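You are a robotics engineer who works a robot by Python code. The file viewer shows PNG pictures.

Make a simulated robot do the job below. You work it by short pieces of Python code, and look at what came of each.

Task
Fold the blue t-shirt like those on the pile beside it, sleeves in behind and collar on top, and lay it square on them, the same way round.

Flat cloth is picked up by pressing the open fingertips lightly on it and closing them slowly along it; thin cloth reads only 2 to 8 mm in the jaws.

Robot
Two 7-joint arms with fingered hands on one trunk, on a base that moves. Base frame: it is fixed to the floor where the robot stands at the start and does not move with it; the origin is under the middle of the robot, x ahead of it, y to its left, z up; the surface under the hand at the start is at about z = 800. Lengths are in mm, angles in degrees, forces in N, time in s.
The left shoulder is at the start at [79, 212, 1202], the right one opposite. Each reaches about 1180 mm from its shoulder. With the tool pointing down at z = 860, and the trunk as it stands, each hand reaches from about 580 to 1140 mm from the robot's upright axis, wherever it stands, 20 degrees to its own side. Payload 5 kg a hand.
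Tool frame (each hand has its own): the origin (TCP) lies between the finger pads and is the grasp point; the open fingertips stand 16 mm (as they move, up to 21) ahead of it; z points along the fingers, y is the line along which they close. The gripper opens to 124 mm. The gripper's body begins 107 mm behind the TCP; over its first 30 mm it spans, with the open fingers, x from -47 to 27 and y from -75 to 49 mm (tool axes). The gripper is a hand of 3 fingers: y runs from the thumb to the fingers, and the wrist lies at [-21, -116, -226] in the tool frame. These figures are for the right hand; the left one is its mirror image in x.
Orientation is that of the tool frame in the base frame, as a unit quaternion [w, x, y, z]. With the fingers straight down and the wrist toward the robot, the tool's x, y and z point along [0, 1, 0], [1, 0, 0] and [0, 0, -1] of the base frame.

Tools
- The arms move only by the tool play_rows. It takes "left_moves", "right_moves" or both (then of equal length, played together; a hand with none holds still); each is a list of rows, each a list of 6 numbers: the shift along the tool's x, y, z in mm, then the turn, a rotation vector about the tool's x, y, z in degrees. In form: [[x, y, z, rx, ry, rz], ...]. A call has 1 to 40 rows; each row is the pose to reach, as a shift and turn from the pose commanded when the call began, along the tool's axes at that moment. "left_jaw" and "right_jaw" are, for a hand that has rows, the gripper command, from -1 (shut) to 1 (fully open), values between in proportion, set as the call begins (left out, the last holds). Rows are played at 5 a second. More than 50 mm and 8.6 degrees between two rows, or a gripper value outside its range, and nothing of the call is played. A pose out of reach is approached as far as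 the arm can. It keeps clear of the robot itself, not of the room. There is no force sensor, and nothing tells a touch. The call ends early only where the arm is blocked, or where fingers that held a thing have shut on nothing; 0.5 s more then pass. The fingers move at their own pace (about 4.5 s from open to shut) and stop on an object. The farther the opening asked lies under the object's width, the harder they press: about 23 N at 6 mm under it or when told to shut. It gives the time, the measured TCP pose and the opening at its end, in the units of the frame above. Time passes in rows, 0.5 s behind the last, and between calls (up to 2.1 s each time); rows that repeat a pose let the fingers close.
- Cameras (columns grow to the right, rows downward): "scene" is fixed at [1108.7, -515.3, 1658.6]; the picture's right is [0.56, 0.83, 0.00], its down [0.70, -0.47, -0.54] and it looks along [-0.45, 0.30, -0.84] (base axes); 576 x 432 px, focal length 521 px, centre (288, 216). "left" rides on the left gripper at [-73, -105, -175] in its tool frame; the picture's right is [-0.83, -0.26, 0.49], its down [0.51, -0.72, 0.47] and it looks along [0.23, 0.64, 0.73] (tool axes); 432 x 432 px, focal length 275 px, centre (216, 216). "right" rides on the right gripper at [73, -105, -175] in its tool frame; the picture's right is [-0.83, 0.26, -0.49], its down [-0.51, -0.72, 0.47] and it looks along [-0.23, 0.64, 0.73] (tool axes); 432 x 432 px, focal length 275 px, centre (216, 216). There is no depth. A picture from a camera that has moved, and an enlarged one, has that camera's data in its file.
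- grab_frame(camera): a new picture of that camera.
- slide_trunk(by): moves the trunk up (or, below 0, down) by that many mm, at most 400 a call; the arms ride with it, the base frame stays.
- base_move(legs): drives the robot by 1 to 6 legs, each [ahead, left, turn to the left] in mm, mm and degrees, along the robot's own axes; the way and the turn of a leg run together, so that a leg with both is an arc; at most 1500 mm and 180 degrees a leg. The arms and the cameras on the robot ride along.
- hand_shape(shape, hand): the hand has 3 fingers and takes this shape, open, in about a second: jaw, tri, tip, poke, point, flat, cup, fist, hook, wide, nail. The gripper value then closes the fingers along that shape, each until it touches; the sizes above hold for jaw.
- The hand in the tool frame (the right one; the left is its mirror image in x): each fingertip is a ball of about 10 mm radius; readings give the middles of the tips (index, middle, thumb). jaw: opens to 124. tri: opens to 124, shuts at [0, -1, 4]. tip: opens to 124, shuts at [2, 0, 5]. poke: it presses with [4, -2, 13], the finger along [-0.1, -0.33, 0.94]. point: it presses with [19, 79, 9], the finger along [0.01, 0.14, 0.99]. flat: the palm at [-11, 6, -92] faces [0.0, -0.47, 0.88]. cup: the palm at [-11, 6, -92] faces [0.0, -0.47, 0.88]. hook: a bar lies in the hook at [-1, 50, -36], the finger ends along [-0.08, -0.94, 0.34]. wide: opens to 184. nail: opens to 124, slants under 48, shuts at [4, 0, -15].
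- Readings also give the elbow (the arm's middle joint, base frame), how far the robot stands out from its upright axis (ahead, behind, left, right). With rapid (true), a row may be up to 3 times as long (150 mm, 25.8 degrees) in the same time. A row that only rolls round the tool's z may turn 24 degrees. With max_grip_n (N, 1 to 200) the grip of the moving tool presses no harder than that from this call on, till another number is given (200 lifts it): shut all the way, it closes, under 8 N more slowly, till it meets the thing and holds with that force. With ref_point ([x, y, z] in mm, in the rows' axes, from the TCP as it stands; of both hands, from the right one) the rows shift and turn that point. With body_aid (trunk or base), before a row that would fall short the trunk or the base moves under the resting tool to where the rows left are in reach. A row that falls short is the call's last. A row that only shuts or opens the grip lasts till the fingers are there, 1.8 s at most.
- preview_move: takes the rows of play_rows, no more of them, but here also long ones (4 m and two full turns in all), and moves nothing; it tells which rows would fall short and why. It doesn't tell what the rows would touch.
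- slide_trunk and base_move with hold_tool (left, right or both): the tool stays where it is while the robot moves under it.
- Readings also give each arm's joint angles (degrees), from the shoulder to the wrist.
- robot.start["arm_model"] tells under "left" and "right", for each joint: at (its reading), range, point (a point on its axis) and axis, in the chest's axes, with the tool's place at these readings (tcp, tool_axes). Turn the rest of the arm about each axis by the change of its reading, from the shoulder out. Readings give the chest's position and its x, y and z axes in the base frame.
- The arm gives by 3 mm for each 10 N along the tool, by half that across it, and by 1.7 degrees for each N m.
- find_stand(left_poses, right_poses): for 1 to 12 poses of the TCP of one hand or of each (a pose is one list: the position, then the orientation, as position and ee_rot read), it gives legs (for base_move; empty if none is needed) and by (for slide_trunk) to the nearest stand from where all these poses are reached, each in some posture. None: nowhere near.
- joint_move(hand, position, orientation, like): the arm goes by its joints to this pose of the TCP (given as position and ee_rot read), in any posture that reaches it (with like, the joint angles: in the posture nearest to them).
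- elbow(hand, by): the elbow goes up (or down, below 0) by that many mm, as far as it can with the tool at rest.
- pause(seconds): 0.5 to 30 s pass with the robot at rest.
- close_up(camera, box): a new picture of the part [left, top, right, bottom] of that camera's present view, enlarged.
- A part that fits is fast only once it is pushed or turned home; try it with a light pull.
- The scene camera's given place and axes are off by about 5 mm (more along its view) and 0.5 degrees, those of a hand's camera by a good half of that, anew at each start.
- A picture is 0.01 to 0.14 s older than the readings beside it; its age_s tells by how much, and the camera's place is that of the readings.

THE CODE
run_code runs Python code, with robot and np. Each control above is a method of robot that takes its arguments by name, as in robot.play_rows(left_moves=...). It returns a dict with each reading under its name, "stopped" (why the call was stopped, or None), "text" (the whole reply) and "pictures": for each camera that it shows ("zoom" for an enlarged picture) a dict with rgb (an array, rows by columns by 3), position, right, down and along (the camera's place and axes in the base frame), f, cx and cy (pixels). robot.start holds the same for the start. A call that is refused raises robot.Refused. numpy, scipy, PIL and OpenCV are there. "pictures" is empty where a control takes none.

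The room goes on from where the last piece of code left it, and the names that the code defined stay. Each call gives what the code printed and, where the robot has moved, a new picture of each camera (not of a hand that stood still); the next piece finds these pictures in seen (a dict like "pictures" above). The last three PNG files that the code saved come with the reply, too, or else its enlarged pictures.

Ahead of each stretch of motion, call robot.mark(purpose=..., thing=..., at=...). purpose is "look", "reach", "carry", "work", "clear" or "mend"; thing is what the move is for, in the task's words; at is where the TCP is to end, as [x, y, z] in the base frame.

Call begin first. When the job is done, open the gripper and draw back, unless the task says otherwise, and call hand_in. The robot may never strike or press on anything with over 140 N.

Request:
begin()

```text
The code runs in /workdir/runs/start0.
time: 0.0
left_position: [797.9, 140.3, 1037.1]
left_ee_rot: [-0.001, 0.709, 0.705, 0.003]
left_opening: 123.7
left_shape: jaw
left_fingertips: [[-8.4, 70.9, 4.4], [15.4, 71.9, 5.0], [0.2, -71.3, 2.1]]
left_joint angles: [93.8, 36.1, -47.2, 106.7, 43.8, -97.6, 47.6]
left_elbow: [450.8, 472.0, 1047.0]
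right_position: [514.6, -515.7, 1028.7]
right_ee_rot: [-0.002, 0.706, 0.708, -0.001]
right_opening: 123.7
right_shape: jaw
right_fingertips: [[8.8, 70.4, 4.0], [-16.0, 72.1, 5.4], [-0.5, -72.3, 1.9]]
right_joint angles: [29.1, 146.6, -37.0, 129.2, 25.2, 2.7, 106.5]
right_elbow: [113.1, -493.1, 1588.9]
trunk travel left (down, up): [-397.0, 166.0]
robot x, y, heading: [2.3, 2.1, 0.0]
stands out: [890.0, 270.0, 570.0, 620.0]
chest position: [61.6, -0.2, 1212.3]
chest axes: [[0.867, 0.0, -0.4982], [0.0, 1.0, 0.0], [0.4982, 0.0, 0.867]]
at 0 s; pictures: scene, right, left
```

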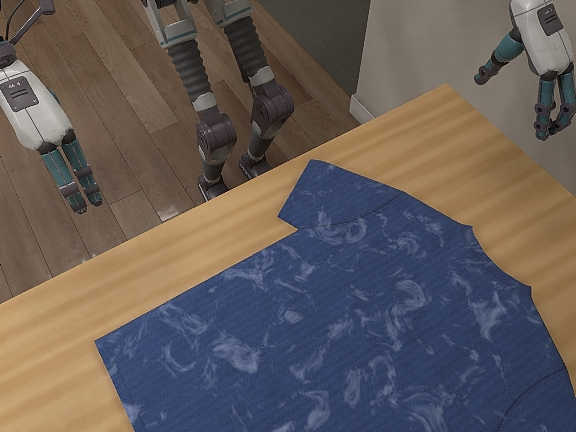

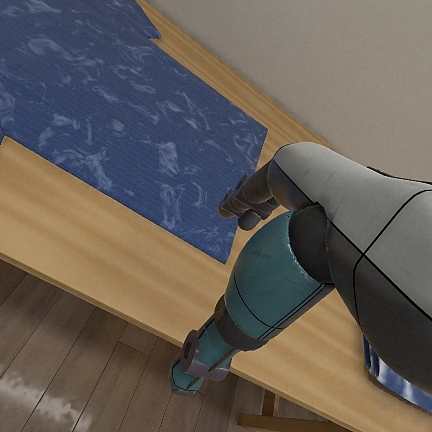

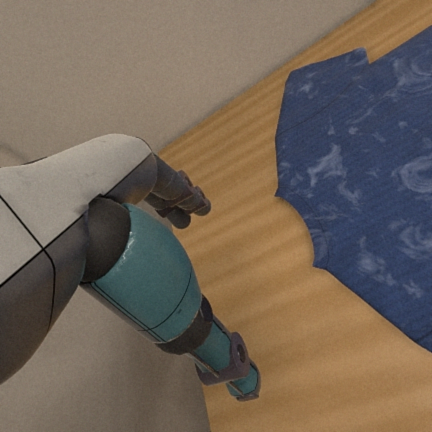

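```python
import numpy as np, cv2
from PIL import Image
st=robot.start
print(st.keys())
print(st['arm_model'])
for k,p in st['pictures'].items():
    print(k,{a:b for a,b in p.items() if a!='rgb'})
def ray(p,u,v):
    d=np.array(p['along'])+np.array(p['right'])*(u-p['cx'])/p['f']+np.array(p['down'])*(v-p['cy'])/p['f']
    return np.array(p['position']),d
def bp(p,u,v,z=800):
    o,d=ray(p,u,v); t=(z-o[2])/d[2]; return o+t*d
def proj(p,P):
    P=np.asarray(P,float)-np.array(p['position'])
    z=P@np.array(p['along'])
    return np.stack([p['cx']+p['f']*(P@np.array(p['right']))/z,p['cy']+p['f']*(P@np.array(p['down']))/z,z],-1)
def topview(p,z=800,xr=(200,1400),yr=(-1300,500),s=0.5,grid=100):
    # image: up = +x, left = +y
    xs=np.arange(xr[1],xr[0],-1/s); ys=np.arange(yr[1],yr[0],-1/s)
    X,Y=np.meshgrid(xs,ys,indexing='ij')
    q=proj(p,np.stack([X,Y,np.full_like(X,z)],-1))
    u=q[...,0].astype(np.float32); v=q[...,1].astype(np.float32)
    u[q[...,2]<=0]=-10
    im=cv2.remap(np.ascontiguousarray(p['rgb']).astype(np.uint8),u,v,cv2.INTER_CUBIC)
    if grid:
        ov=im.copy()
        for x in range(int(np.ceil(xr[0]/grid)*grid),int(xr[1])+1,grid):
            r=int(round((xr[1]-x)*s)); cv2.line(ov,(0,r),(im.shape[1],r),(255,255,255),1)
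        for y in range(int(np.ceil(yr[0]/grid)*grid),int(yr[1])+1,grid):
            c=int(round((yr[1]-y)*s)); cv2.line(ov,(c,0),(c,im.shape[0]),(255,255,255),1)
        im=cv2.addWeighted(im,0.75,ov,0.25,0)
        for x in range(int(np.ceil(xr[0]/grid)*grid),int(xr[1])+1,grid):
            r=int(round((xr[1]-x)*s)); cv2.putText(im,str(x),(2,r-2),0,0.35,(255,255,0),1)
        for y in range(int(np.ceil(yr[0]/grid)*grid),int(yr[1])+1,grid):
            c=int(round((yr[1]-y)*s)); cv2.putText(im,str(y),(c+2,10),0,0.35,(255,255,0),1)
    return im
for k,p in st['pictures'].items():
    Image.fromarray(topview(p)).save(f'top_{k}.png')
```

```text
dict_keys(['stopped', 'text', 'time', 'left_position', 'left_ee_rot', 'left_opening', 'left_shape', 'left_fingertips', 'left_joint angles', 'left_elbow', 'right_position', 'right_ee_rot', 'right_opening', 'right_shape', 'right_fingertips', 'right_joint angles', 'right_elbow', 'trunk travel left (down, up)', 'robot x, y, heading', 'stands out', 'chest position', 'chest axes', 'pictures', 'arm_model'])
{'left': {'at': [93.79, 36.1, -47.19, 106.73, 43.82, -97.58, 47.6], 'range': [[-66.0, 170.0], [-23.0, 147.0], [-147.0, 147.0], [2.0, 144.0], [-164.0, 164.0], [-115.0, 115.0], [-172.0, 172.0]], 'point': [[20.0, 127.9, 0.0], [20.0, 211.7, 0.0], [135.7, 296.3, 7.7], [419.6, 472.3, 50.9], [470.8, 382.2, 153.5], [512.2, 160.9, 352.2], [562.8, 161.0, 330.7]], 'axis': [[0.0, -1.0, 0.0], [-0.0661, 0.0, 0.9978], [-0.8063, -0.5892, -0.0534], [0.448, -0.5491, -0.7055], [-0.1379, 0.7372, -0.6614], [-0.2883, -0.6688, -0.6853], [-0.9211, -0.0019, 0.3893]], 'slides': [False, False, False, False, False, False, False], 'tcp': [725.4, 140.3, 214.9], 'tool_axes': [[0.0012, 1.0, 0.0076], [0.8652, -0.0048, 0.5013], [0.5014, 0.006, -0.8652]]}, 'right': {'at':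 [29.13, 146.59, -36.98, 129.21, 25.21, 2.67, 106.55], 'range': [[-66.0, 170.0], [-23.0, 147.0], [-147.0, 147.0], [2.0, 144.0], [-164.0, 164.0], [-115.0, 115.0], [-172.0, 172.0]], 'point': [[20.0, -128.0, 0.0], [20.0, -211.7, 0.0], [-38.3, -290.8, 104.6], [-143.6, -493.2, 352.4], [-5.0, -525.7, 320.7], [272.0, -538.0, 205.4], [322.5, -537.8, 183.6]], 'axis': [[0.0, -1.0, 0.0], [-0.8735, 0.0, -0.4868], [-0.4064, -0.5507, 0.7291], [0.3114, 0.6668, 0.6771], [0.9225, -0.041, -0.3839], [0.3789, 0.2863, 0.88], [0.918, 0.0037, -0.3965]], 'slides': [False, False, False, False, False, False, False], 'tcp': [484.1, -515.8, 66.7], 'tool_axes': [[-0.004, 1.0, 0.0], [0.8691, 0.0035, 0.4946], [0.4946, 0.002, -0.8691]]}}
scene {'position': array([1108.7, -515.3, 1658.6]), 'right': array([0.5559, 0.8312, 0.    ]), 'down': array([ 0.7   , -0.4681, -0.5393]), 'along': array([-0.4483,  0.2998, -0.8421]), 'f': 521.2, 'cx': 288.0, 'cy': 216.0, 'age_s': 0.042}
right {'position': array([ 410.3, -443.4, 1205. ]), 'right': array([ 0.2656, -0.8301,  0.4905]), 'down': array([-0.7216, -0.5085, -0.4698]), 'along': array([ 0.6394, -0.2291, -0.734 ]), 'f': 275.4, 'cx': 216.0, 'cy': 216.0, 'age_s': 0.029}
left {'position': array([ 691.8,   66.4, 1211.2]), 'right': array([-0.264, -0.826, -0.498]), 'down': array([-0.7164,  0.5136, -0.4722]), 'along': array([ 0.6458,  0.2321, -0.7273]), 'f': 275.4, 'cx': 216.0, 'cy': 216.0, 'age_s': 0.048}
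at 0 s; pictures: top_scene.png, top_right.png, top_left.png
```

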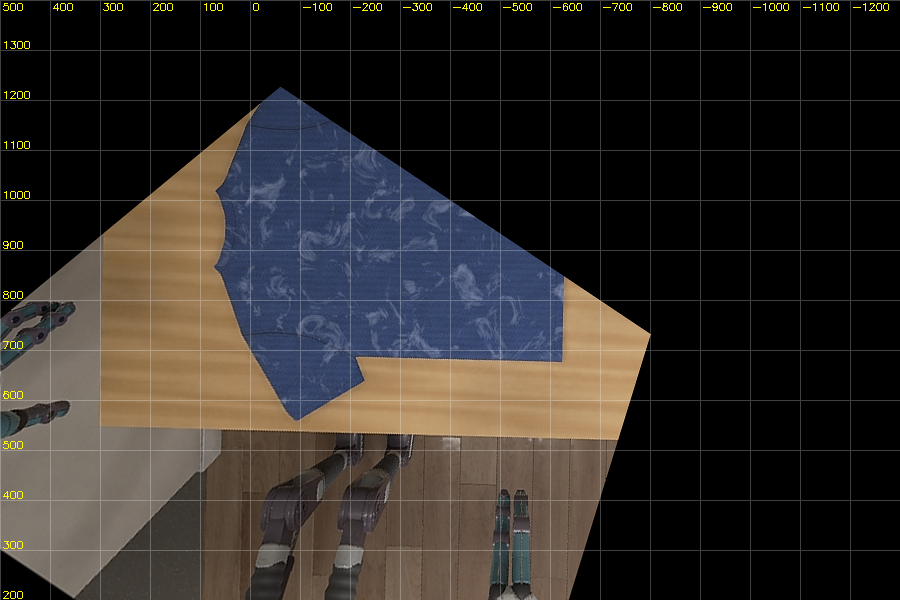

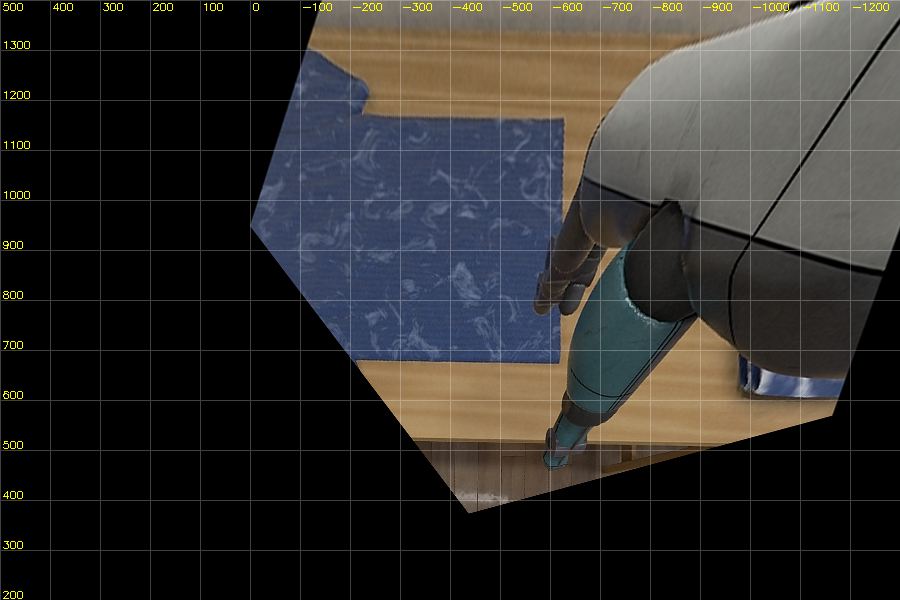

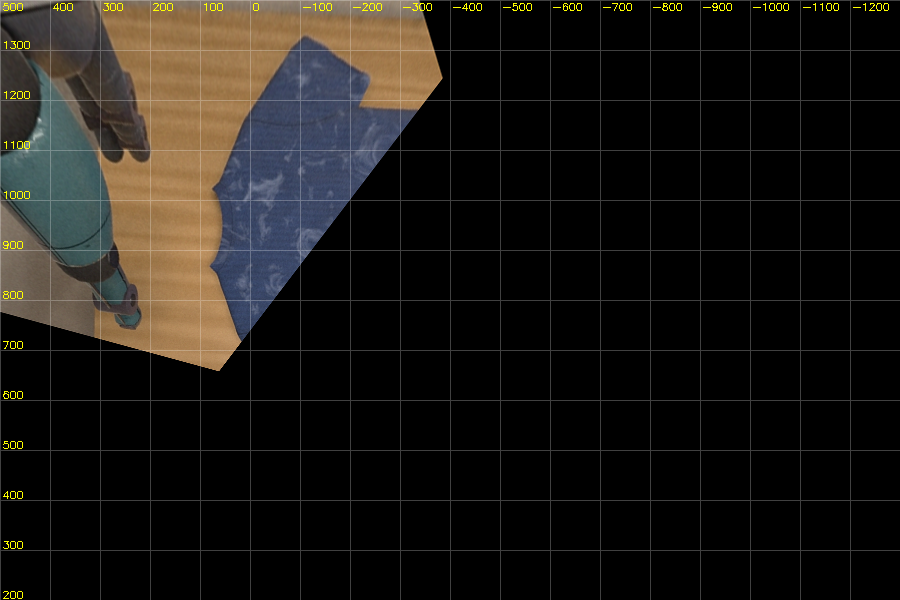

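```python
r=robot.close_up(camera='scene',box=[400,170,576,330]); Image.fromarray(r['pictures']['zoom']['rgb']).save('a.png')
r=robot.close_up(camera='right',box=[332,320,432,420]); Image.fromarray(r['pictures']['zoom']['rgb']).save('b.png')
r=robot.close_up(camera='left',box=[250,160,380,290]); Image.fromarray(r['pictures']['zoom']['rgb']).save('c.png')
print(r['text'])
```

```text
3.32 times; it has an f, cx and cy of its own
at 0 s; pictures: a.png, b.png, c.png
```

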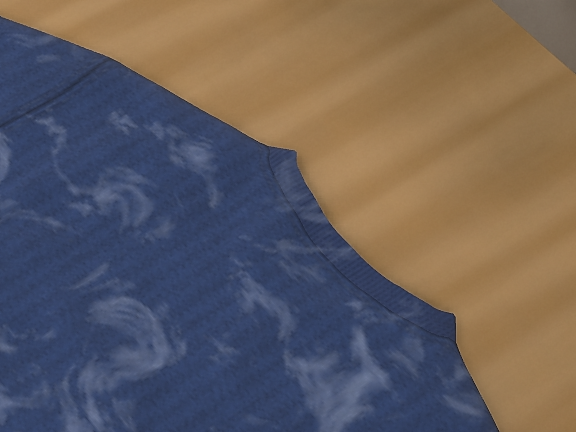

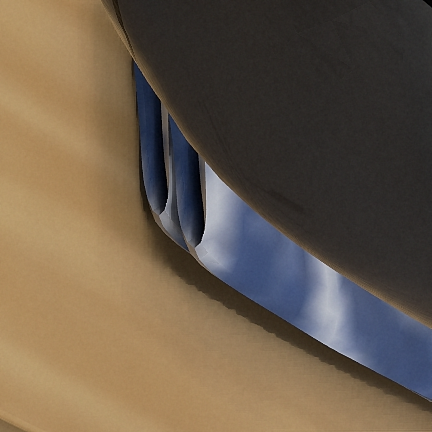

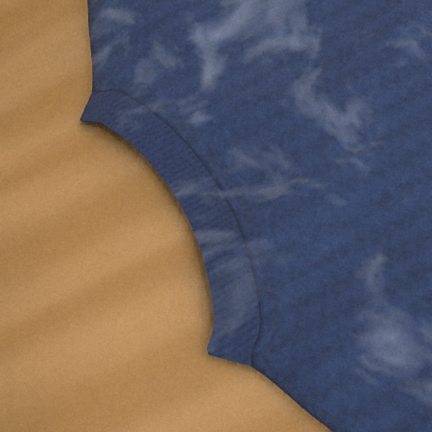

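```python
from scipy.spatial.transform import Rotation as Rot, Slerp
def q2R(q): return Rot.from_quat([q[1],q[2],q[3],q[0]]).as_matrix()
def R2q(R):
    q=Rot.from_matrix(R).as_quat(); return [float(q[3]),float(q[0]),float(q[1]),float(q[2])]
R0=np.array([[0,1,0],[1,0,0],[0,0,-1.]]).T
def Rz(a): return Rot.from_euler('z',a,degrees=True).as_matrix()
def Ry(a): return Rot.from_euler('y',a,degrees=True).as_matrix()
def Rx(a): return Rot.from_euler('x',a,degrees=True).as_matrix()
def down(yaw=0,pitch=0,roll=0):
    # yaw about base z; pitch>0 tips the fingers forward (away from wrist side); roll about the heading
    return Rz(yaw)@Ry(-pitch)@Rx(roll)@R0
cmd={h:(np.array(st[h+'_position'],float),q2R(st[h+'_ee_rot'])) for h in('left','right')}
last=st
def rows_for(h,poses):
    p0,Rr=cmd[h]
    return [list(map(float,np.r_[Rr.T@(np.asarray(p,float)-p0),Rot.from_matrix(Rr.T@R).as_rotvec(degrees=True)])) for p,R in poses]
def pose7(p,R): return [float(a) for a in p]+R2q(R)
print(robot.preview_move(right_moves=rows_for('right',[((600,-850,1120),down(-60))]))['text'])
for name,L,Rr in [
 ('near',[(600,-120,815),(1000,-120,830)],[(700,-590,815),(900,-590,830)]),
 ('far',[(1290,-150,815),(850,-120,830)],[(1145,-590,815),(900,-590,830)]),
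 ('far2',[(1160,-50,815),(850,-50,830)],[(1145,-590,815),(900,-590,830)]),
 ]:
    r=robot.find_stand(left_poses=[pose7(p,down(0)) for p in L],right_poses=[pose7(p,down(0)) for p in Rr]); print(name,r['text'])
```

```text
right hand would fall short: row 1 (row 1: joint 2, 7 at its end (1 is at the shoulder); short by 255.0 mm and 44.0 degrees; another posture of the arm reaches the last pose; with body_aid the robot looks for a place from which the rows are in reach)
right fingertips at the last pose, as now bent (base frame): [[644.0, -907.0, 1116.0], [623.0, -920.0, 1115.0], [564.0, -788.0, 1118.0]]
near legs: [[150.0, 0.0, 0.0]]
by: 0.0
far legs: [[450.0, 0.0, 0.0]]
by: 0.0
far2 legs: [[300.0, -150.0, 0.0]]
by: 0.0
at 0 s; pictures: scene
```

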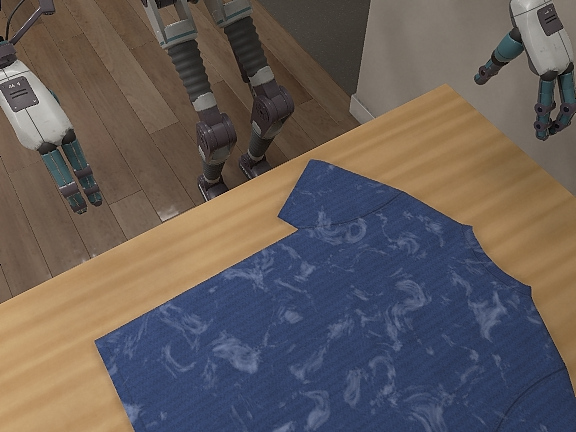

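```python
from scipy.optimize import least_squares
AM=st['arm_model']
def fk_chest(h,q,allpts=False):
    m=AM[h]; R=np.eye(3); t=np.zeros(3); pts=[]
    for i in range(7):
        a=np.array(m['axis'][i]); a=a/np.linalg.norm(a); p=np.array(m['point'][i])
        pts.append(R@p+t)
        Ri=Rot.from_rotvec(a*np.radians(q[i]-m['at'][i])).as_matrix()
        t=t+R@(p-Ri@p); R=R@Ri
    T=R@np.array(m['tcp'])+t; RR=R@np.array(m['tool_axes']).T
    return (T,RR,np.array(pts)) if allpts else (T,RR)
def chest_of(r): return np.array(r['chest position']),np.array(r['chest axes']).T
def fk(h,q,ch,allpts=False):
    c,C=ch; o=fk_chest(h,q,True)
    return (c+C@o[0],C@o[1],c+o[2]@C.T) if allpts else (c+C@o[0],C@o[1])
ch0=chest_of(st)
for h in('left','right'):
    p,R,pts=fk(h,st[h+'_joint angles'],ch0,True); print(h,p.round(1),R.round(3).tolist()); print(pts.round(0))
def ik(h,p,R,ch,q0,wq=0.02,mid=0.0):
    rg=np.array(AM[h]['range']); q0=np.clip(np.array(q0,float),rg[:,0]+1e-3,rg[:,1]-1e-3)
    md=rg.mean(1); hw=(rg[:,1]-rg[:,0])/2
    def f(q):
        P,RR=fk(h,q,ch)
        return np.r_[P-p,5*Rot.from_matrix(R.T@RR).as_rotvec(degrees=True),wq*(q-q0),mid*((q-md)/hw)**3]
    s=least_squares(f,q0,bounds=(rg[:,0],rg[:,1]),max_nfev=100)
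    e=f(s.x)
    return s.x,np.linalg.norm(e[:3]),np.linalg.norm(e[3:6])/5
rng=np.random.default_rng(0)
def ik_all(h,p,R,ch,n=20):
    rg=np.array(AM[h]['range']); out=[]
    for i in range(n):
        q,e1,e2=ik(h,np.array(p,float),R,ch,rg[:,0]+rng.random(7)*(rg[:,1]-rg[:,0]),wq=0,mid=1.0)
        if e1<2 and e2<1 and not any(np.abs(q-o).max()<8 for o in out): out.append(q)
    return out
for h,p,R in [('right',(600,-850,1120),down(-60)),('right',(700,-350,815),down(0)),('left',(700,250,815),down(0))]:
    print(h,p)
    for q in ik_all(h,p,R,ch0): print(q.round(0), fk(h,q,ch0,True)[2][3].round(0))
```

```text
left [ 797.7  140.3 1037.2] [[0.004, 1.0, 0.003], [1.0, -0.004, 0.006], [0.006, 0.003, -1.0]]
[[  79.  128. 1202.]
 [  79.  212. 1202.]
 [ 183.  296. 1151.]
 [ 451.  472. 1047.]
 [ 546.  382. 1111.]
 [ 681.  161. 1262.]
 [ 714.  161. 1219.]]
right [ 514.3 -516.2 1028.7] [[-0.004, 1.0, -0.005], [1.0, 0.004, 0.001], [0.001, -0.005, -1.0]]
[[  79. -128. 1202.]
 [  79. -212. 1202.]
 [  81. -291. 1322.]
 [ 113. -493. 1589.]
 [ 217. -526. 1493.]
 [ 400. -538. 1255.]
 [ 433. -538. 1211.]]
right (600, -850, 1120)
[  10.   89.   38.   86. -122.   86. -129.] [ 109. -691. 1204.]
[121.  11.  74.  86. -68. -76. -37.] [ 542. -335. 1223.]
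[  35.  114.  -16.   86.  -97.   61. -119.] [  96. -653. 1390.]
[ 40. 108. -13.  86.  76. -68.  59.] [  90. -670. 1343.]
[131.   9.  83.  86. 102.  66. 140.] [ 537. -320. 1295.]
[ 10.  89.  39.  86.  58. -86.  51.] [ 109. -691. 1205.]
right (700, -350, 815)
[  84.   70.  -69.  115. -135.   59. -126.] [ 245. -650. 1100.]
[-32. 120.  32. 115.  42. -38.  82.] [ 319. -617. 1297.]
[ 78.  69. -61. 115.  44. -61.  51.] [ 240. -647. 1080.]
[145. -18. 143. 115. 135.  49.  60.] [ 510.  -84. 1369.]
[ 61.  63. -39. 115.  43. -67.  44.] [ 225. -629. 1015.]
[ 85.  70. -70. 115.  45. -58.  54.] [ 246. -651. 1103.]
[  94.   71.  -81.  115. -135.   56. -123.] [ 253. -653. 1126.]
left (700, 250, 815)
[  88.   61.  -73.  118. -141.   67. -117.] [ 306.  615. 1075.]
[  99.   62.  -86.  118. -140.   64. -113.] [ 318.  618. 1113.]
[ 83.  60. -66. 118.  39. -69.  60.] [ 299.  611. 1053.]
[-39. 127.  42. 118.  40. -47.  91.] [ 378.  577. 1287.]
[ 48.  29. -13. 118.  22. -91.  23.] [243. 435. 811.]
[ 93.  62. -79. 118.  40. -66.  65.] [ 311.  616. 1091.]
[ 51.  38. -21. 118.  27. -87.  33.] [250. 498. 858.]
[ -39.  127.   42.  118. -140.   47.  -89.] [ 378.  577. 1286.]
at 0 s; pictures: none, as the robot has not moved
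```

```python
pr=st['pictures']['right']; pl=st['pictures']['left']
CAM={}
for h in('left','right'):
    p=st['pictures'][h]; P=np.array(st[h+'_position']); R=q2R(st[h+'_ee_rot'])
    CAM[h]={k:R.T@(np.array(p[k])-(P if k=='position' else 0)) for k in('position','right','down','along')}
def cam_at(h,P,R):
    c={k:R@v+(np.array(P) if k=='position' else 0) for k,v in CAM[h].items()}; c.update(f=275.4,cx=216,cy=216); return c
box=[(610,-970,850),(980,-970,850),(980,-1300,850),(610,-1300,850)]
ims=[]
for P,y,pt in [((600,-850,1120),-60,0),((620,-900,1150),-70,-10),((620,-900,1150),-75,0)]:
    c=cam_at('right',P,down(y,pt)); uv=proj(c,box)[:,:2]
    im=pr['rgb'].copy(); cv2.polylines(im,[uv.astype(np.int32)],True,(255,0,0),2); ims.append(im)
    print(c['position'].round(),[ (q.round().tolist()) for q in ik_all('right',P,down(y,pt),ch0,12)])
Image.fromarray(np.hstack(ims)).save('a.png')
ps=st['pictures']['scene']
print(bp(ps,205,197,0),bp(ps,245,175,0),bp(ps,215,130,450),bp(ps,272,102,450))
```

```text
[ 611. -723. 1296.] [[108.0, 16.0, 61.0, 86.0, -55.0, -89.0, -30.0], [121.0, 11.0, 74.0, 86.0, -68.0, -76.0, -37.0], [40.0, 108.0, -13.0, 86.0, 76.0, -68.0, 59.0], [10.0, 89.0, 39.0, 86.0, 58.0, -86.0, 51.0]]
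[ 664. -807. 1341.] [[11.0, 112.0, 10.0, 64.0, 92.0, -74.0, 52.0], [132.0, 20.0, 78.0, 64.0, 90.0, 76.0, 164.0], [116.0, 26.0, 58.0, 64.0, -64.0, -92.0, -12.0], [127.0, 80.0, -73.0, 64.0, -121.0, 95.0, -133.0], [12.0, 115.0, 6.0, 64.0, -84.0, 71.0, -128.0], [96.0, 44.0, 27.0, 64.0, 161.0, 109.0, -172.0]]
[ 663. -780. 1326.] [[11.0, 103.0, 25.0, 74.0, 67.0, -82.0, 64.0], [113.0, 82.0, -59.0, 74.0, 49.0, -94.0, 56.0], [121.0, 83.0, -69.0, 74.0, -129.0, 93.0, -123.0], [19.0, 116.0, -3.0, 74.0, -95.0, 67.0, -112.0], [121.0, 17.0, 68.0, 74.0, -76.0, -75.0, -14.0], [17.0, 123.0, -11.0, 74.0, -86.0, 60.0, -112.0]]
[ -25.36869053 -143.22742318    0.        ] [-3.04481684e+01  4.06541365e+01 -2.27373675e-13] [ 78.95647311 -97.05697209 450.        ] [ 76.46049732 113.36526722 450.        ]
at 0 s; pictures: a.png
```

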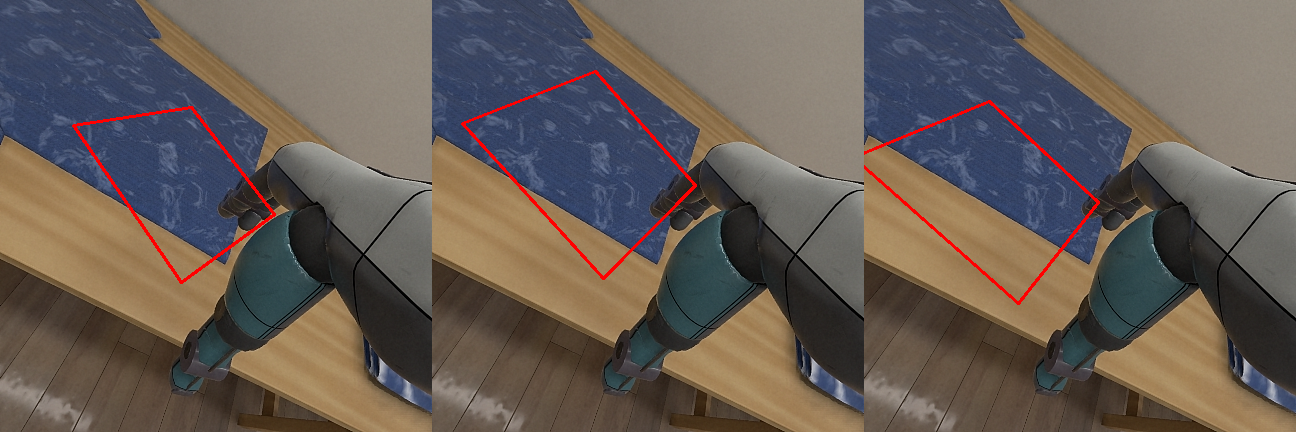

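```python
P=np.array([620,-880,1140.]); R=down(-72)
robot.mark(purpose='look',thing='pile of folded t-shirts',at=P.tolist())
r=robot.joint_move(hand='right',position=P.tolist(),orientation=R2q(R),like=[25,103,10,78,70,-78,62])
print(r['text']); last=r; cmd['right']=(P,R)
```

```text
time: 3.1
left_position: [798.0, 140.5, 1037.3]
left_ee_rot: [-0.001, 0.709, 0.705, 0.003]
left_opening: 123.7
left_shape: jaw
left_fingertips: [[-8.4, 70.9, 4.4], [15.4, 71.9, 5.0], [0.2, -71.3, 2.1]]
left_joint angles: [93.9, 36.1, -47.1, 106.7, 43.9, -97.7, 47.6]
left_elbow: [450.8, 472.0, 1047.0]
right_position: [619.8, -879.8, 1140.1]
right_ee_rot: [0.0, 0.987, 0.158, 0.002]
right_opening: 123.8
right_shape: jaw
right_fingertips: [[8.8, 70.4, 4.0], [-16.0, 72.1, 5.4], [-0.5, -72.3, 1.9]]
right_joint angles: [20.8, 104.8, 10.8, 77.7, 70.9, -77.5, 65.2]
right_elbow: [133.9, -673.0, 1322.9]
trunk travel left (down, up): [-397.0, 166.0]
robot x, y, heading: [2.3, 2.1, 0.0]
stands out: [890.0, 270.0, 570.0, 980.0]
chest position: [61.7, -0.0, 1211.2]
chest axes: [[0.8665, -0.0001, -0.4991], [0.0, 1.0, -0.0002], [0.4991, 0.0002, 0.8665]]
at 3 s; pictures: scene, right
```

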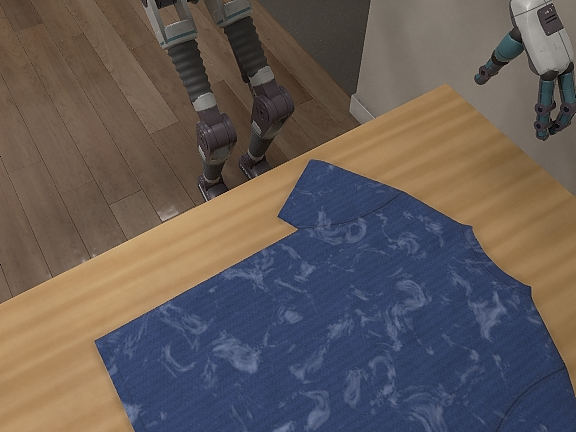

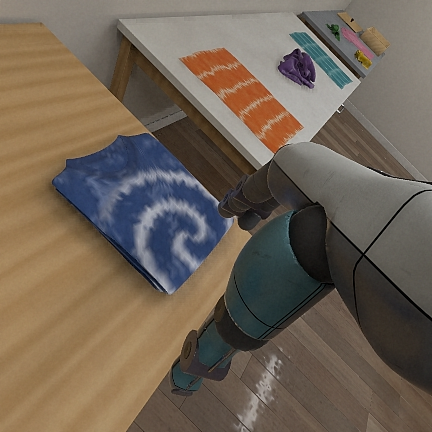

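```python
look1=seen['right']
z1=robot.close_up(camera='right',box=[40,110,250,320])['pictures']['zoom']
z2=robot.close_up(camera='right',box=[110,220,190,300])['pictures']['zoom']
z3=robot.close_up(camera='right',box=[40,120,160,240])['pictures']['zoom']
Image.fromarray(z1['rgb']).resize((864,864),Image.LANCZOS).save('a.png')
Image.fromarray(np.hstack([z2['rgb'],z3['rgb']])).resize((1728,864),Image.LANCZOS).save('b.png')
Image.fromarray(topview(z1,z=830,xr=(500,1100),yr=(-1400,-850),s=1.5,grid=50)).save('c.png')
```

```text
at 3 s; pictures: a.png, b.png, c.png
```

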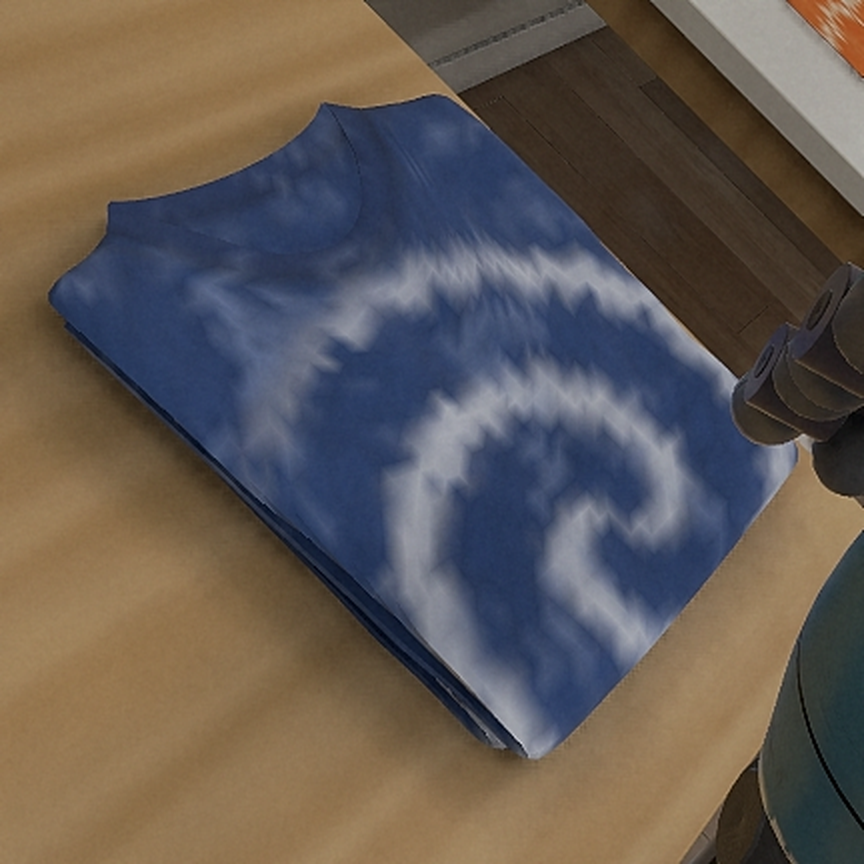

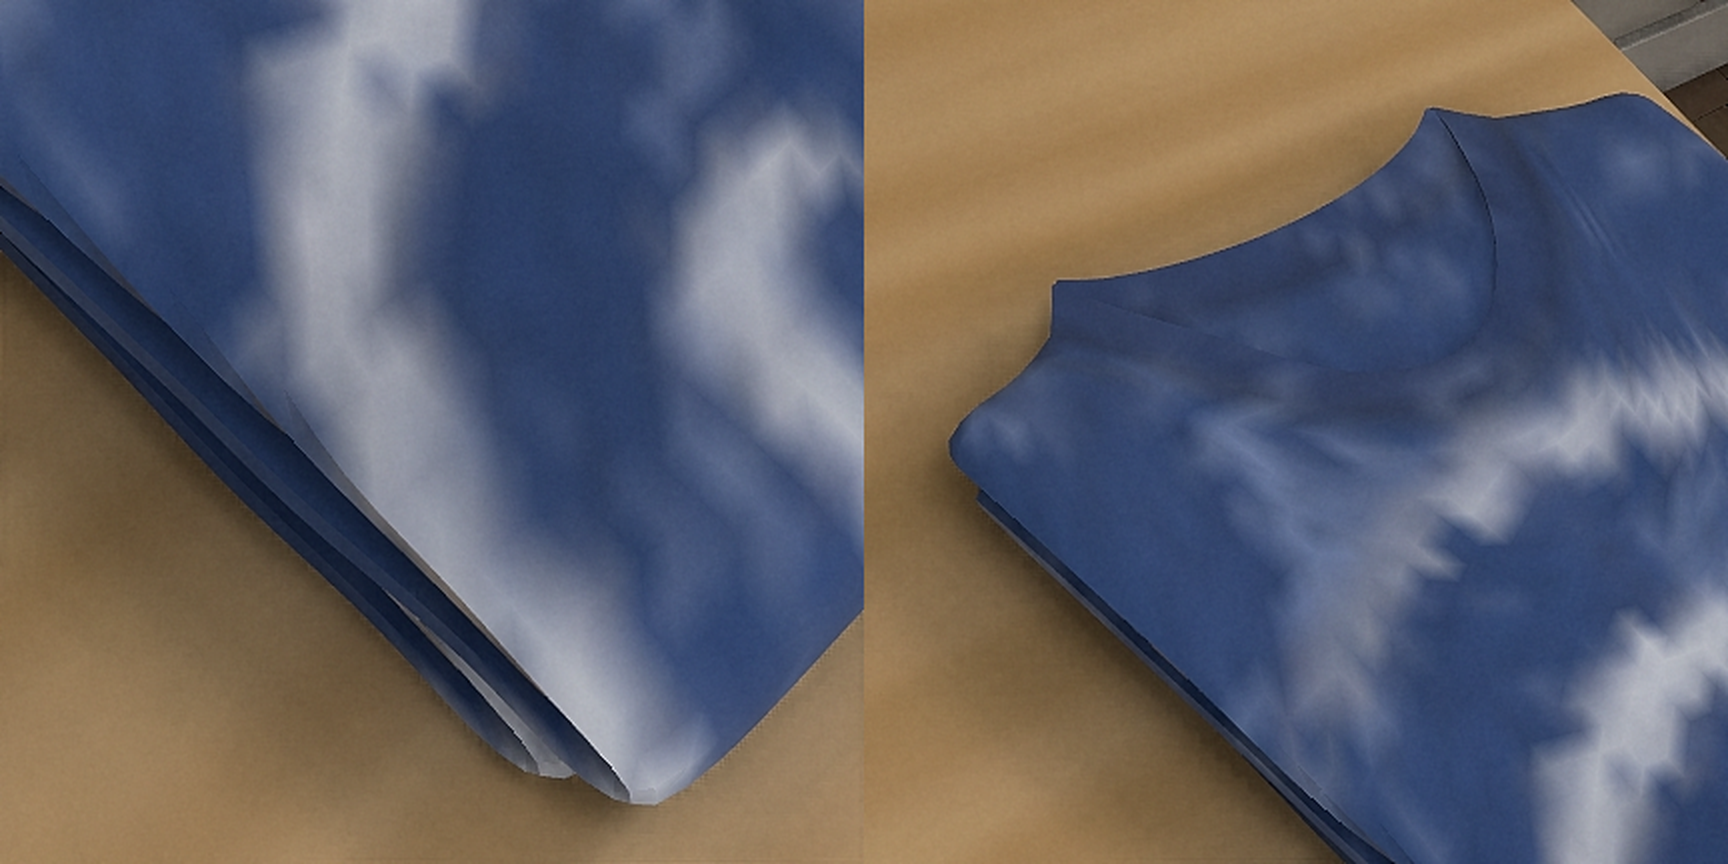

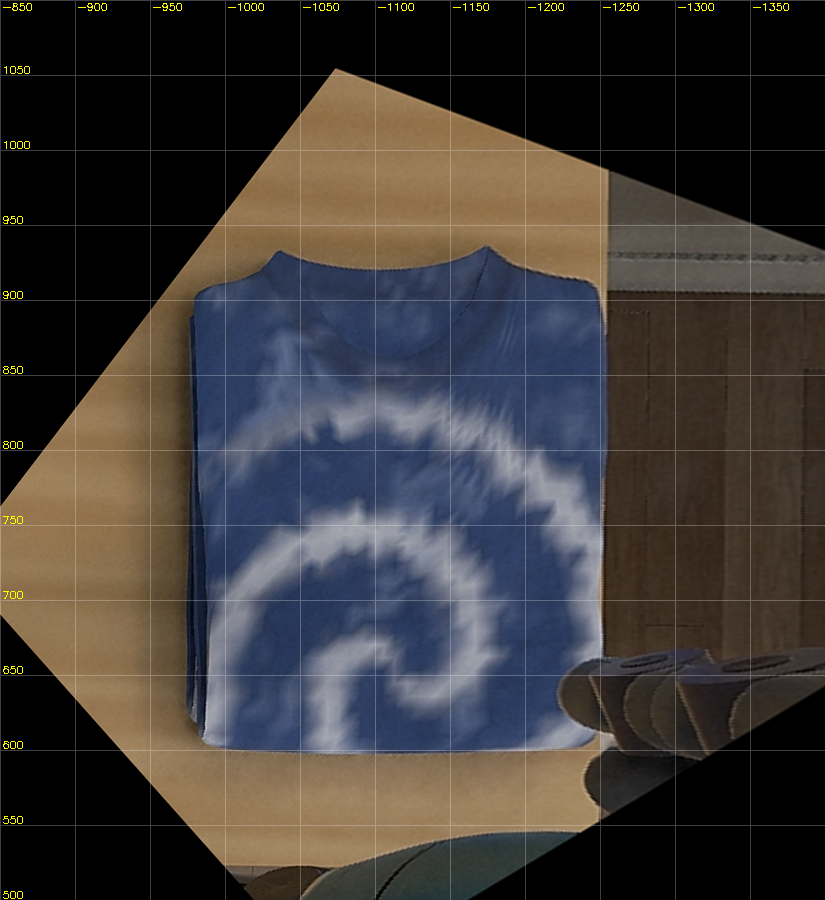

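```python
def crop(p,u,v,w=20,s=8):
    im=p['rgb']; H,W=im.shape[:2]
    M=np.array([[1/s,0,u-w+0.5/s-0.5],[0,1/s,v-w+0.5/s-0.5]])
    o=cv2.warpAffine(im,M,(2*w*s,2*w*s),flags=cv2.INTER_CUBIC|cv2.WARP_INVERSE_MAP)
    for k in range(-w,w+1,5):
        c=(k+w)*s
        cv2.line(o,(c,0),(c,6),(255,255,0),1); cv2.line(o,(0,c),(6,c),(255,255,0),1)
    cv2.drawMarker(o,(w*s,w*s),(255,0,0),cv2.MARKER_CROSS,14,1)
    cv2.putText(o,f'{u},{v}',(10,25),0,0.5,(255,255,255),1)
    return o
def mosaic(ims,n=4):
    while len(ims)%n: ims=ims+[np.zeros_like(ims[0])]
    return np.vstack([np.hstack(ims[i:i+n]) for i in range(0,len(ims),n)])
L=[(ps,95,341),(ps,299,229),(ps,277,216),(ps,311,160),(ps,471,226),(ps,531,287),(ps,446,84),(ps,405,193),
   (pr,225,264),(pr,268,129),(pr,5,135),(pr,150,40),(pl,315,266),(pl,275,196),(pl,370,64),(pl,364,48),(pl,291,71),(pr,161,37),(pr,377,375),(pl,204,400)]
Image.fromarray(mosaic([crop(*a) for a in L],5)).save('a.png')
```

```text
at 3 s; pictures: a.png
```

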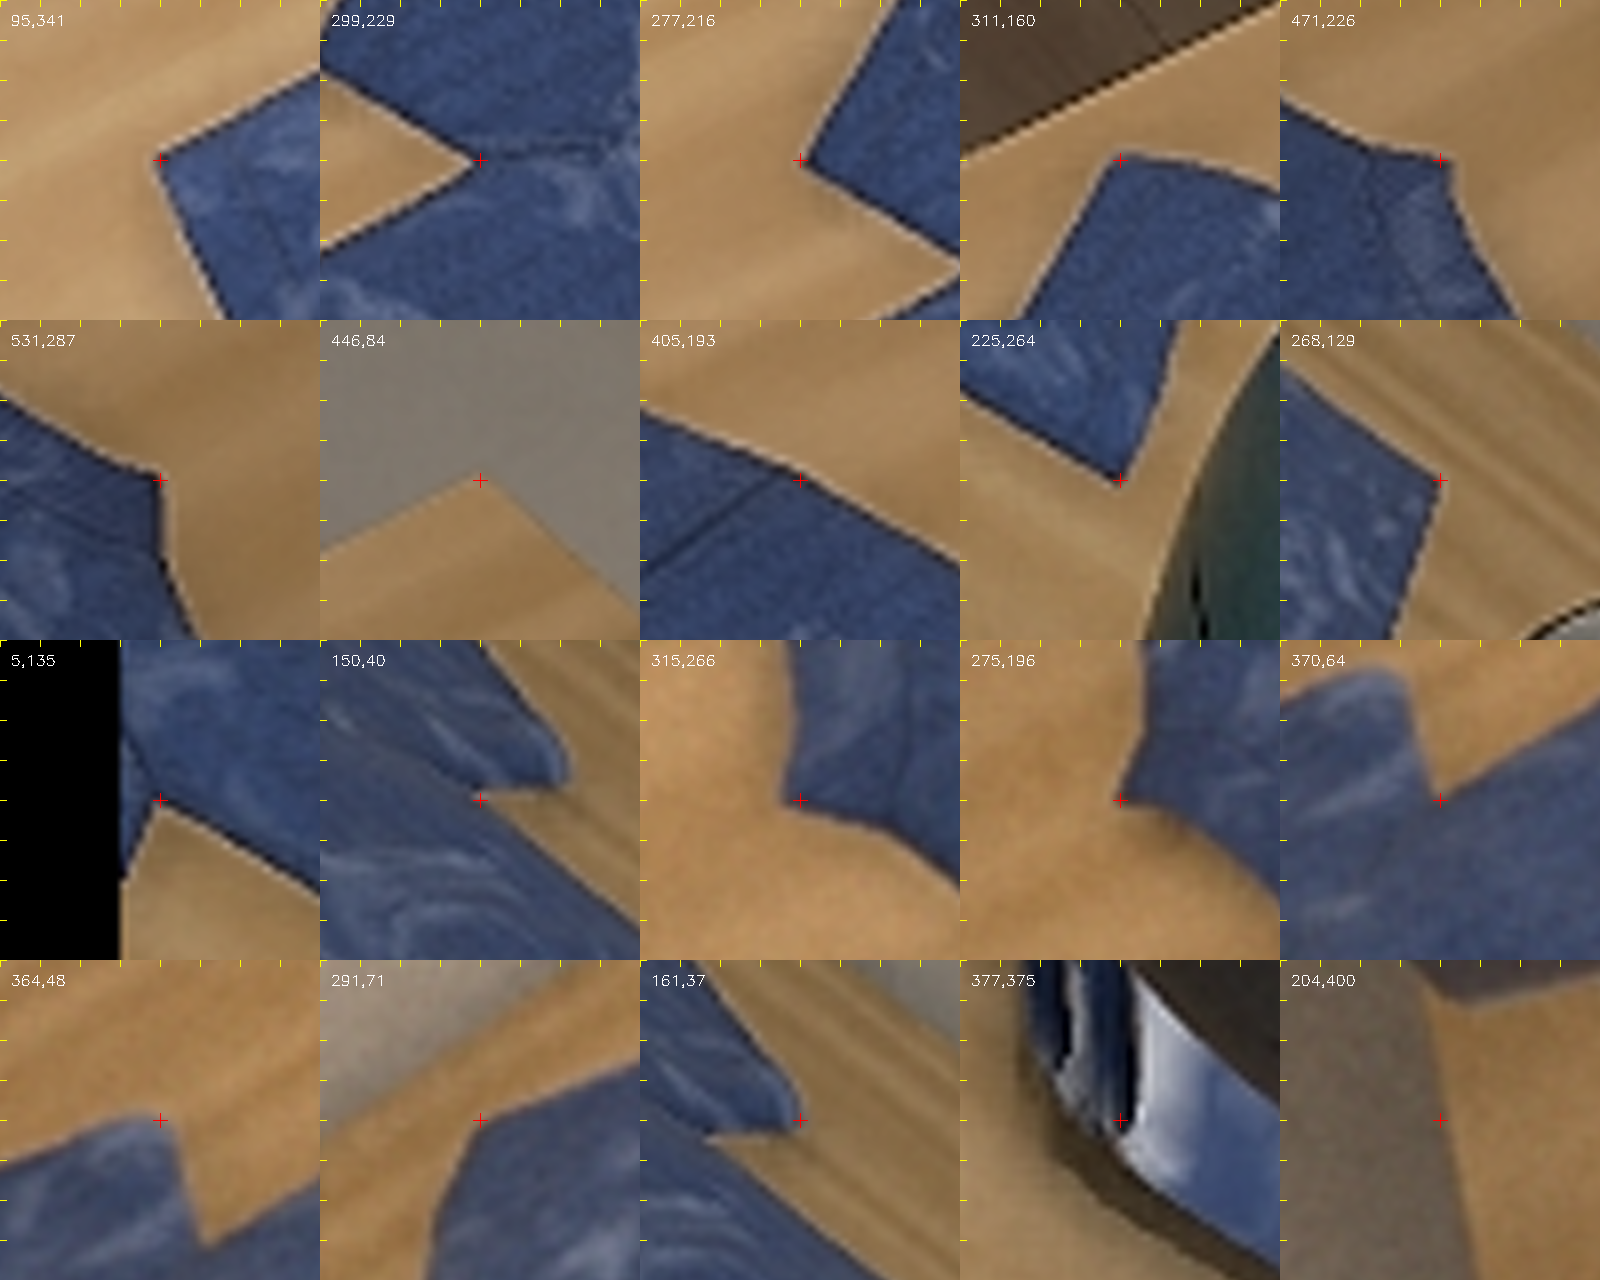

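```python
def tri(obs):
    A=np.zeros((3,3)); b=np.zeros(3)
    for p,u,v in obs:
        o,d=ray(p,u,v); d=d/np.linalg.norm(d); M=np.eye(3)-np.outer(d,d); A+=M; b+=M@o
    X=np.linalg.solve(A,b)
    res=[np.linalg.norm(np.cross(X-ray(p,u,v)[0],ray(p,u,v)[1]/np.linalg.norm(ray(p,u,v)[1]))) for p,u,v in obs]
    return X.round(1),np.round(res,1)
F={'hem near':[(ps,94,341),(pr,225.5,264.5)],'pit near':[(ps,299,229),(pr,5,135)],'col near':[(ps,472.5,226),(pl,312.5,266.5)],'col far':[(ps,531,286.5),(pl,274.5,196.5)],'pit far':[(pr,149,39.5),(pl,370,64.5)],'slv far':[(pr,161,36),(pl,364.5,48)]}
for k,o in F.items(): print(k,tri(o),[bp(*a,803).round() for a in o])
for k,a in {'slv near low':(ps,277.5,216),'slv near top':(ps,310.5,159),'sh near':(ps,404,192),'table':(ps,446,83),'hem far':(pr,268.5,129),'slv far top':(pl,291,71)}.items(): print(k,bp(*a,803).round())
# pile corner
s=210/864
print('pile',tri([(pr,380,379),(look1,40+537*s,110+752*s)]))
for z in(820,830,840):
    print(z,[bp(look1,40+u*s,110+v*s,z).round()[:2] for u,v in[(537,757),(48,297),(110,203),(325,101),(445,95),(797,460)]])
print('table edges', [bp(look1,u,v,800).round()[:2] for u,v in [(45,23),(0,25),(130,113),(122,432),(165,375)]])
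print([bp(ps,u,v,800).round()[:2] for u,v in [(0,302),(150,228),(446,84),(576,199)]])
```

```text
hem near (array([ 676.6, -622.2,  796.3]), array([1.3, 1.3])) [array([ 679., -623.,  803.]), array([ 672., -618.,  803.])]
pit near (array([ 685. , -206.8,  793.2]), array([0.7, 0.7])) [array([ 690., -210.,  803.]), array([ 678., -213.,  803.])]
col near (array([868.4,  80.4, 793.6]), array([2.2, 2.2])) [array([870.,  72., 803.]), array([866.,  82., 803.])]
col far (array([1021.1,   74.9,  797.1]), array([2.7, 2.7])) [array([1020.,   68.,  803.]), array([1019.,   77.,  803.])]
pit far (array([1190.1, -219.7,  792.1]), array([2.1, 2.1])) [array([1165., -226.,  803.]), array([1180., -214.,  803.])]
slv far (array([1231.5, -235.8,  801.1]), array([3.3, 3.3])) [array([1221., -237.,  803.]), array([1234., -237.,  803.])]
slv near low [ 642. -228.  803.]
slv near top [561. -93. 803.]
sh near [735.  15. 803.]
table [552. 300. 803.]
hem far [1160. -629.  803.]
slv far top [1324. -109.  803.]
pile (array([ 606.8, -992.2,  820.6]), array([2., 2.]))
820 [array([ 604., -992.]), array([ 909., -985.]), array([  938., -1041.]), array([  942., -1185.]), array([  914., -1257.]), array([  601., -1248.])]
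830 [array([ 605., -987.]), array([ 904., -981.]), array([  932., -1036.]), array([  936., -1176.]), array([  909., -1247.]), array([  602., -1238.])]
840 [array([ 606., -983.]), array([ 898., -976.]), array([  927., -1030.]), array([  930., -1168.]), array([  903., -1237.]), array([  604., -1228.])]
table edges [array([ 1328., -1297.]), array([ 1329., -1183.]), array([  997., -1283.]), array([ 523., -796.]), array([ 518., -890.])]
[array([ 519., -734.]), array([ 527., -446.]), array([552., 300.]), array([938., 291.])]
at 3 s; pictures: none, as the robot has not moved
```

```python
TH=np.radians(1.6); O=np.array([924.5,-627.])
EU=np.array([np.cos(TH),-np.sin(TH)]); EV=np.array([np.sin(TH),np.cos(TH)])
def S(u,v,z): return np.r_[O+u*EU+v*EV,z]
def toS(P): d=np.array(P)[:2]-O; return np.array([d@EU,d@EV])
def chest_at(bx,by,hd=0,dz=0):
    return (np.array([bx,by,dz])+Rz(hd)@np.array([59.4,-2.1,1211.2]),Rz(hd)@ch0[1])
def track(h,poses,ch,q0,show=True):
    q=np.array(q0,float); rg=np.array(AM[h]['range']); out=[]
    for p,R in poses:
        q,e1,e2=ik(h,np.array(p,float),R,ch,q,wq=0.01,mid=1.0)
        m=np.minimum(q-rg[:,0],rg[:,1]-q).min(); out.append((e1,e2,m))
        if show: print(h[0],np.round(p),q.round(0),'err',round(e1,1),round(e2,1),'margin',round(m),'elbow',fk(h,q,ch,True)[2][3].round())
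    return out
qL=last['left_joint angles']; qR=last['right_joint angles']
for bx in(30,100):
    print('bx',bx); ch=chest_at(bx,-350)
    track('left',[(S(-350,520,815),down(0)),(S(-134,520,960),down(0,-10)),(S(80,520,830),down(0,-25))],ch,qL)
    track('right',[(S(-225,25,815),down(0)),(S(-134,25,880),down(0,-10)),(S(-40,25,830),down(0,-25))],ch,[60,70,-40,100,50,-70,50])
for bx in(250,300):
    print('bx',bx); ch=chest_at(bx,-350)
    track('left',[(S(350,520,815),down(0)),(S(134,520,960),down(0,10)),(S(-80,520,830),down(0,30))],ch,qL)
    track('right',[(S(225,25,815),down(0)),(S(134,25,880),down(0,10)),(S(40,25,830),down(0,30))],ch,[60,70,-40,100,50,-70,50])
print('wall',bp(ps,349,113,0),bp(ps,364,123,0),bp(ps,260,40,0), [bp(pr,u,v,800).round() for u,v in[(150,2),(300,122)]])
```

```text
bx 30
l [589. -97. 815.] [ 66.  70. -57. 137.  32. -73.  67.] err 0.0 0.0 margin 7 elbow [ 237.  298. 1057.]
l [ 805. -103.  960.] [ 99.  51. -62. 104.  60. -85.  46.] err 0.0 0.0 margin 30 elbow [ 415.  213. 1101.]
l [1019. -109.  830.] [107.  15. -65.  27.  63. -76.  10.] err 0.0 0.0 margin 25 elbow [ 569.  -48. 1112.]
r [ 700. -596.  815.] [ 68.  57. -50. 122.  35. -76.  55.] err 0.0 0.0 margin 22 elbow [ 298. -952.  995.]
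r [ 791. -598.  880.] [ 88.  51. -58. 105.  53. -83.  46.] err 0.0 0.0 margin 32 elbow [ 395. -915. 1046.]
r [ 885. -601.  830.] [ 98.  38. -68.  74.  65. -83.  32.] err 0.0 0.0 margin 32 elbow [ 484. -829. 1068.]
bx 100
l [589. -97. 815.] [ 85.  77. -82. 144.  28. -70.  78.] err 8.2 0.9 margin 0 elbow [ 295.  318. 1125.]
l [ 805. -103.  960.] [107.  59. -74. 115.  64. -81.  55.] err 0.0 0.0 margin 29 elbow [ 446.  254. 1151.]
l [1019. -109.  830.] [106.  30. -77.  57.  72. -77.  26.] err 0.0 0.0 margin 38 elbow [ 597.   71. 1105.]
r [ 700. -596.  815.] [ 62.  63. -48. 132.  33. -77.  61.] err 0.0 0.0 margin 12 elbow [ 327. -976. 1008.]
r [ 791. -598.  880.] [ 84.  56. -56. 116.  53. -84.  52.] err 0.0 0.0 margin 28 elbow [ 425. -945. 1048.]
r [ 885. -601.  830.] [ 96.  45. -68.  88.  65. -84.  40.] err 0.0 0.0 margin 31 elbow [ 514. -877. 1065.]
bx 250
l [1289. -117.  815.] [ 95.  23. -52.  51.  42. -59.  22.] err 0.0 0.0 margin 46 elbow [ 745.   18. 1028.]
l [1073. -111.  960.] [ 87.  50. -52. 108.  39. -75.  48.] err 0.0 0.0 margin 36 elbow [ 615.  209. 1042.]
l [ 859. -105.  830.] [ 52.  69. -55. 138. -13. -64.  83.] err 0.0 0.0 margin 6 elbow [ 422.  295. 1022.]
r [1150. -608.  815.] [ 84.  40. -52.  85.  40. -68.  36.] err 0.0 0.0 margin 47 elbow [ 652. -847.  991.]
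r [1059. -606.  880.] [ 79.  52. -51. 109.  33. -69.  50.] err 0.0 0.0 margin 35 elbow [ 583. -921. 1009.]
r [ 965. -603.  830.] [ 55.  59. -46. 125.  -3. -58.  71.] err 0.0 0.0 margin 19 elbow [ 462. -960.  967.]
bx 300
l [1289. -117.  815.] [ 90.  29. -53.  65.  41. -64.  29.] err 0.0 0.0 margin 51 elbow [ 763.   68. 1007.]
l [1073. -111.  960.] [ 86.  55. -52. 116.  39. -76.  53.] err 0.0 0.0 margin 28 elbow [ 637.  233. 1051.]
l [ 859. -105.  830.] [ 51.  73. -60. 143. -18. -66.  89.] err 0.0 0.0 margin 1 elbow [ 456.  308. 1050.]
r [1150. -608.  815.] [ 80.  44. -52.  94.  40. -70.  41.] err 0.0 0.0 margin 45 elbow [ 671. -877.  987.]
r [1059. -606.  880.] [ 76.  56. -51. 116.  33. -71.  54.] err 0.0 0.0 margin 28 elbow [ 603. -944. 1015.]
r [ 965. -603.  830.] [ 52.  63. -48. 131.  -7. -60.  76.] err 0.0 0.0 margin 13 elbow [ 488. -979.  989.]
wall [-67.44483925 588.71791698   0.        ] [ 14.31356539 606.62554963   0.        ] [-686.99785274  523.1412665     0.        ] [array([1356., -140.,  800.]), array([1334., -738.,  800.])]
at 3 s; pictures: none, as the robot has not moved
```

```python
def sync(r,hands=('left','right')):
    for h in hands: cmd[h]=(np.array(r[h+'_position'],float),q2R(r[h+'_ee_rot']))
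def brief(r):
    print('t',r['time'],'stopped',r['stopped'],'base',r['robot x, y, heading'],'chest',r['chest position'])
    for h in('left','right'):
        P=np.array(r[h+'_position']); R=q2R(r[h+'_ee_rot'])
        print(h,P,'d',(P-cmd[h][0]).round(1),'drot',Rot.from_matrix(R@cmd[h][1].T).as_rotvec(degrees=True).round(1),'open',r[h+'_opening'],'q',np.round(r[h+'_joint angles']).tolist())
        print('    tips',r[h+'_fingertips'],'z',[round(float((P+R@np.array(t))[2]),1) for t in r[h+'_fingertips']])
robot.mark(purpose='reach',thing='blue t-shirt (near sleeve and near hem corner)',at=[848,-210,1037])
r=robot.base_move(legs=[[48,-350,0]]); last=r; sync(r); brief(r)
```

```text
t 6.9 stopped None base [47.3, -354.3, 0.1] chest [110.0, -353.7, 1211.3]
left [ 845.2 -210.9 1037.3] d [0. 0. 0.] drot [0. 0. 0.] open 123.7 q [94.0, 36.0, -47.0, 107.0, 44.0, -98.0, 48.0]
    tips [[-8.4, 70.9, 4.4], [15.4, 71.9, 5.0], [0.2, -71.3, 2.1]] z [1033.2, 1032.7, 1034.9]
right [  670.9 -1232.   1140.6] d [0. 0. 0.] drot [0. 0. 0.] open 123.8 q [21.0, 105.0, 11.0, 78.0, 71.0, -78.0, 65.0]
    tips [[8.8, 70.4, 4.0], [-16.0, 72.1, 5.4], [-0.5, -72.3, 1.9]] z [1136.8, 1135.3, 1138.5]
at 7 s; pictures: scene, right, left
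```

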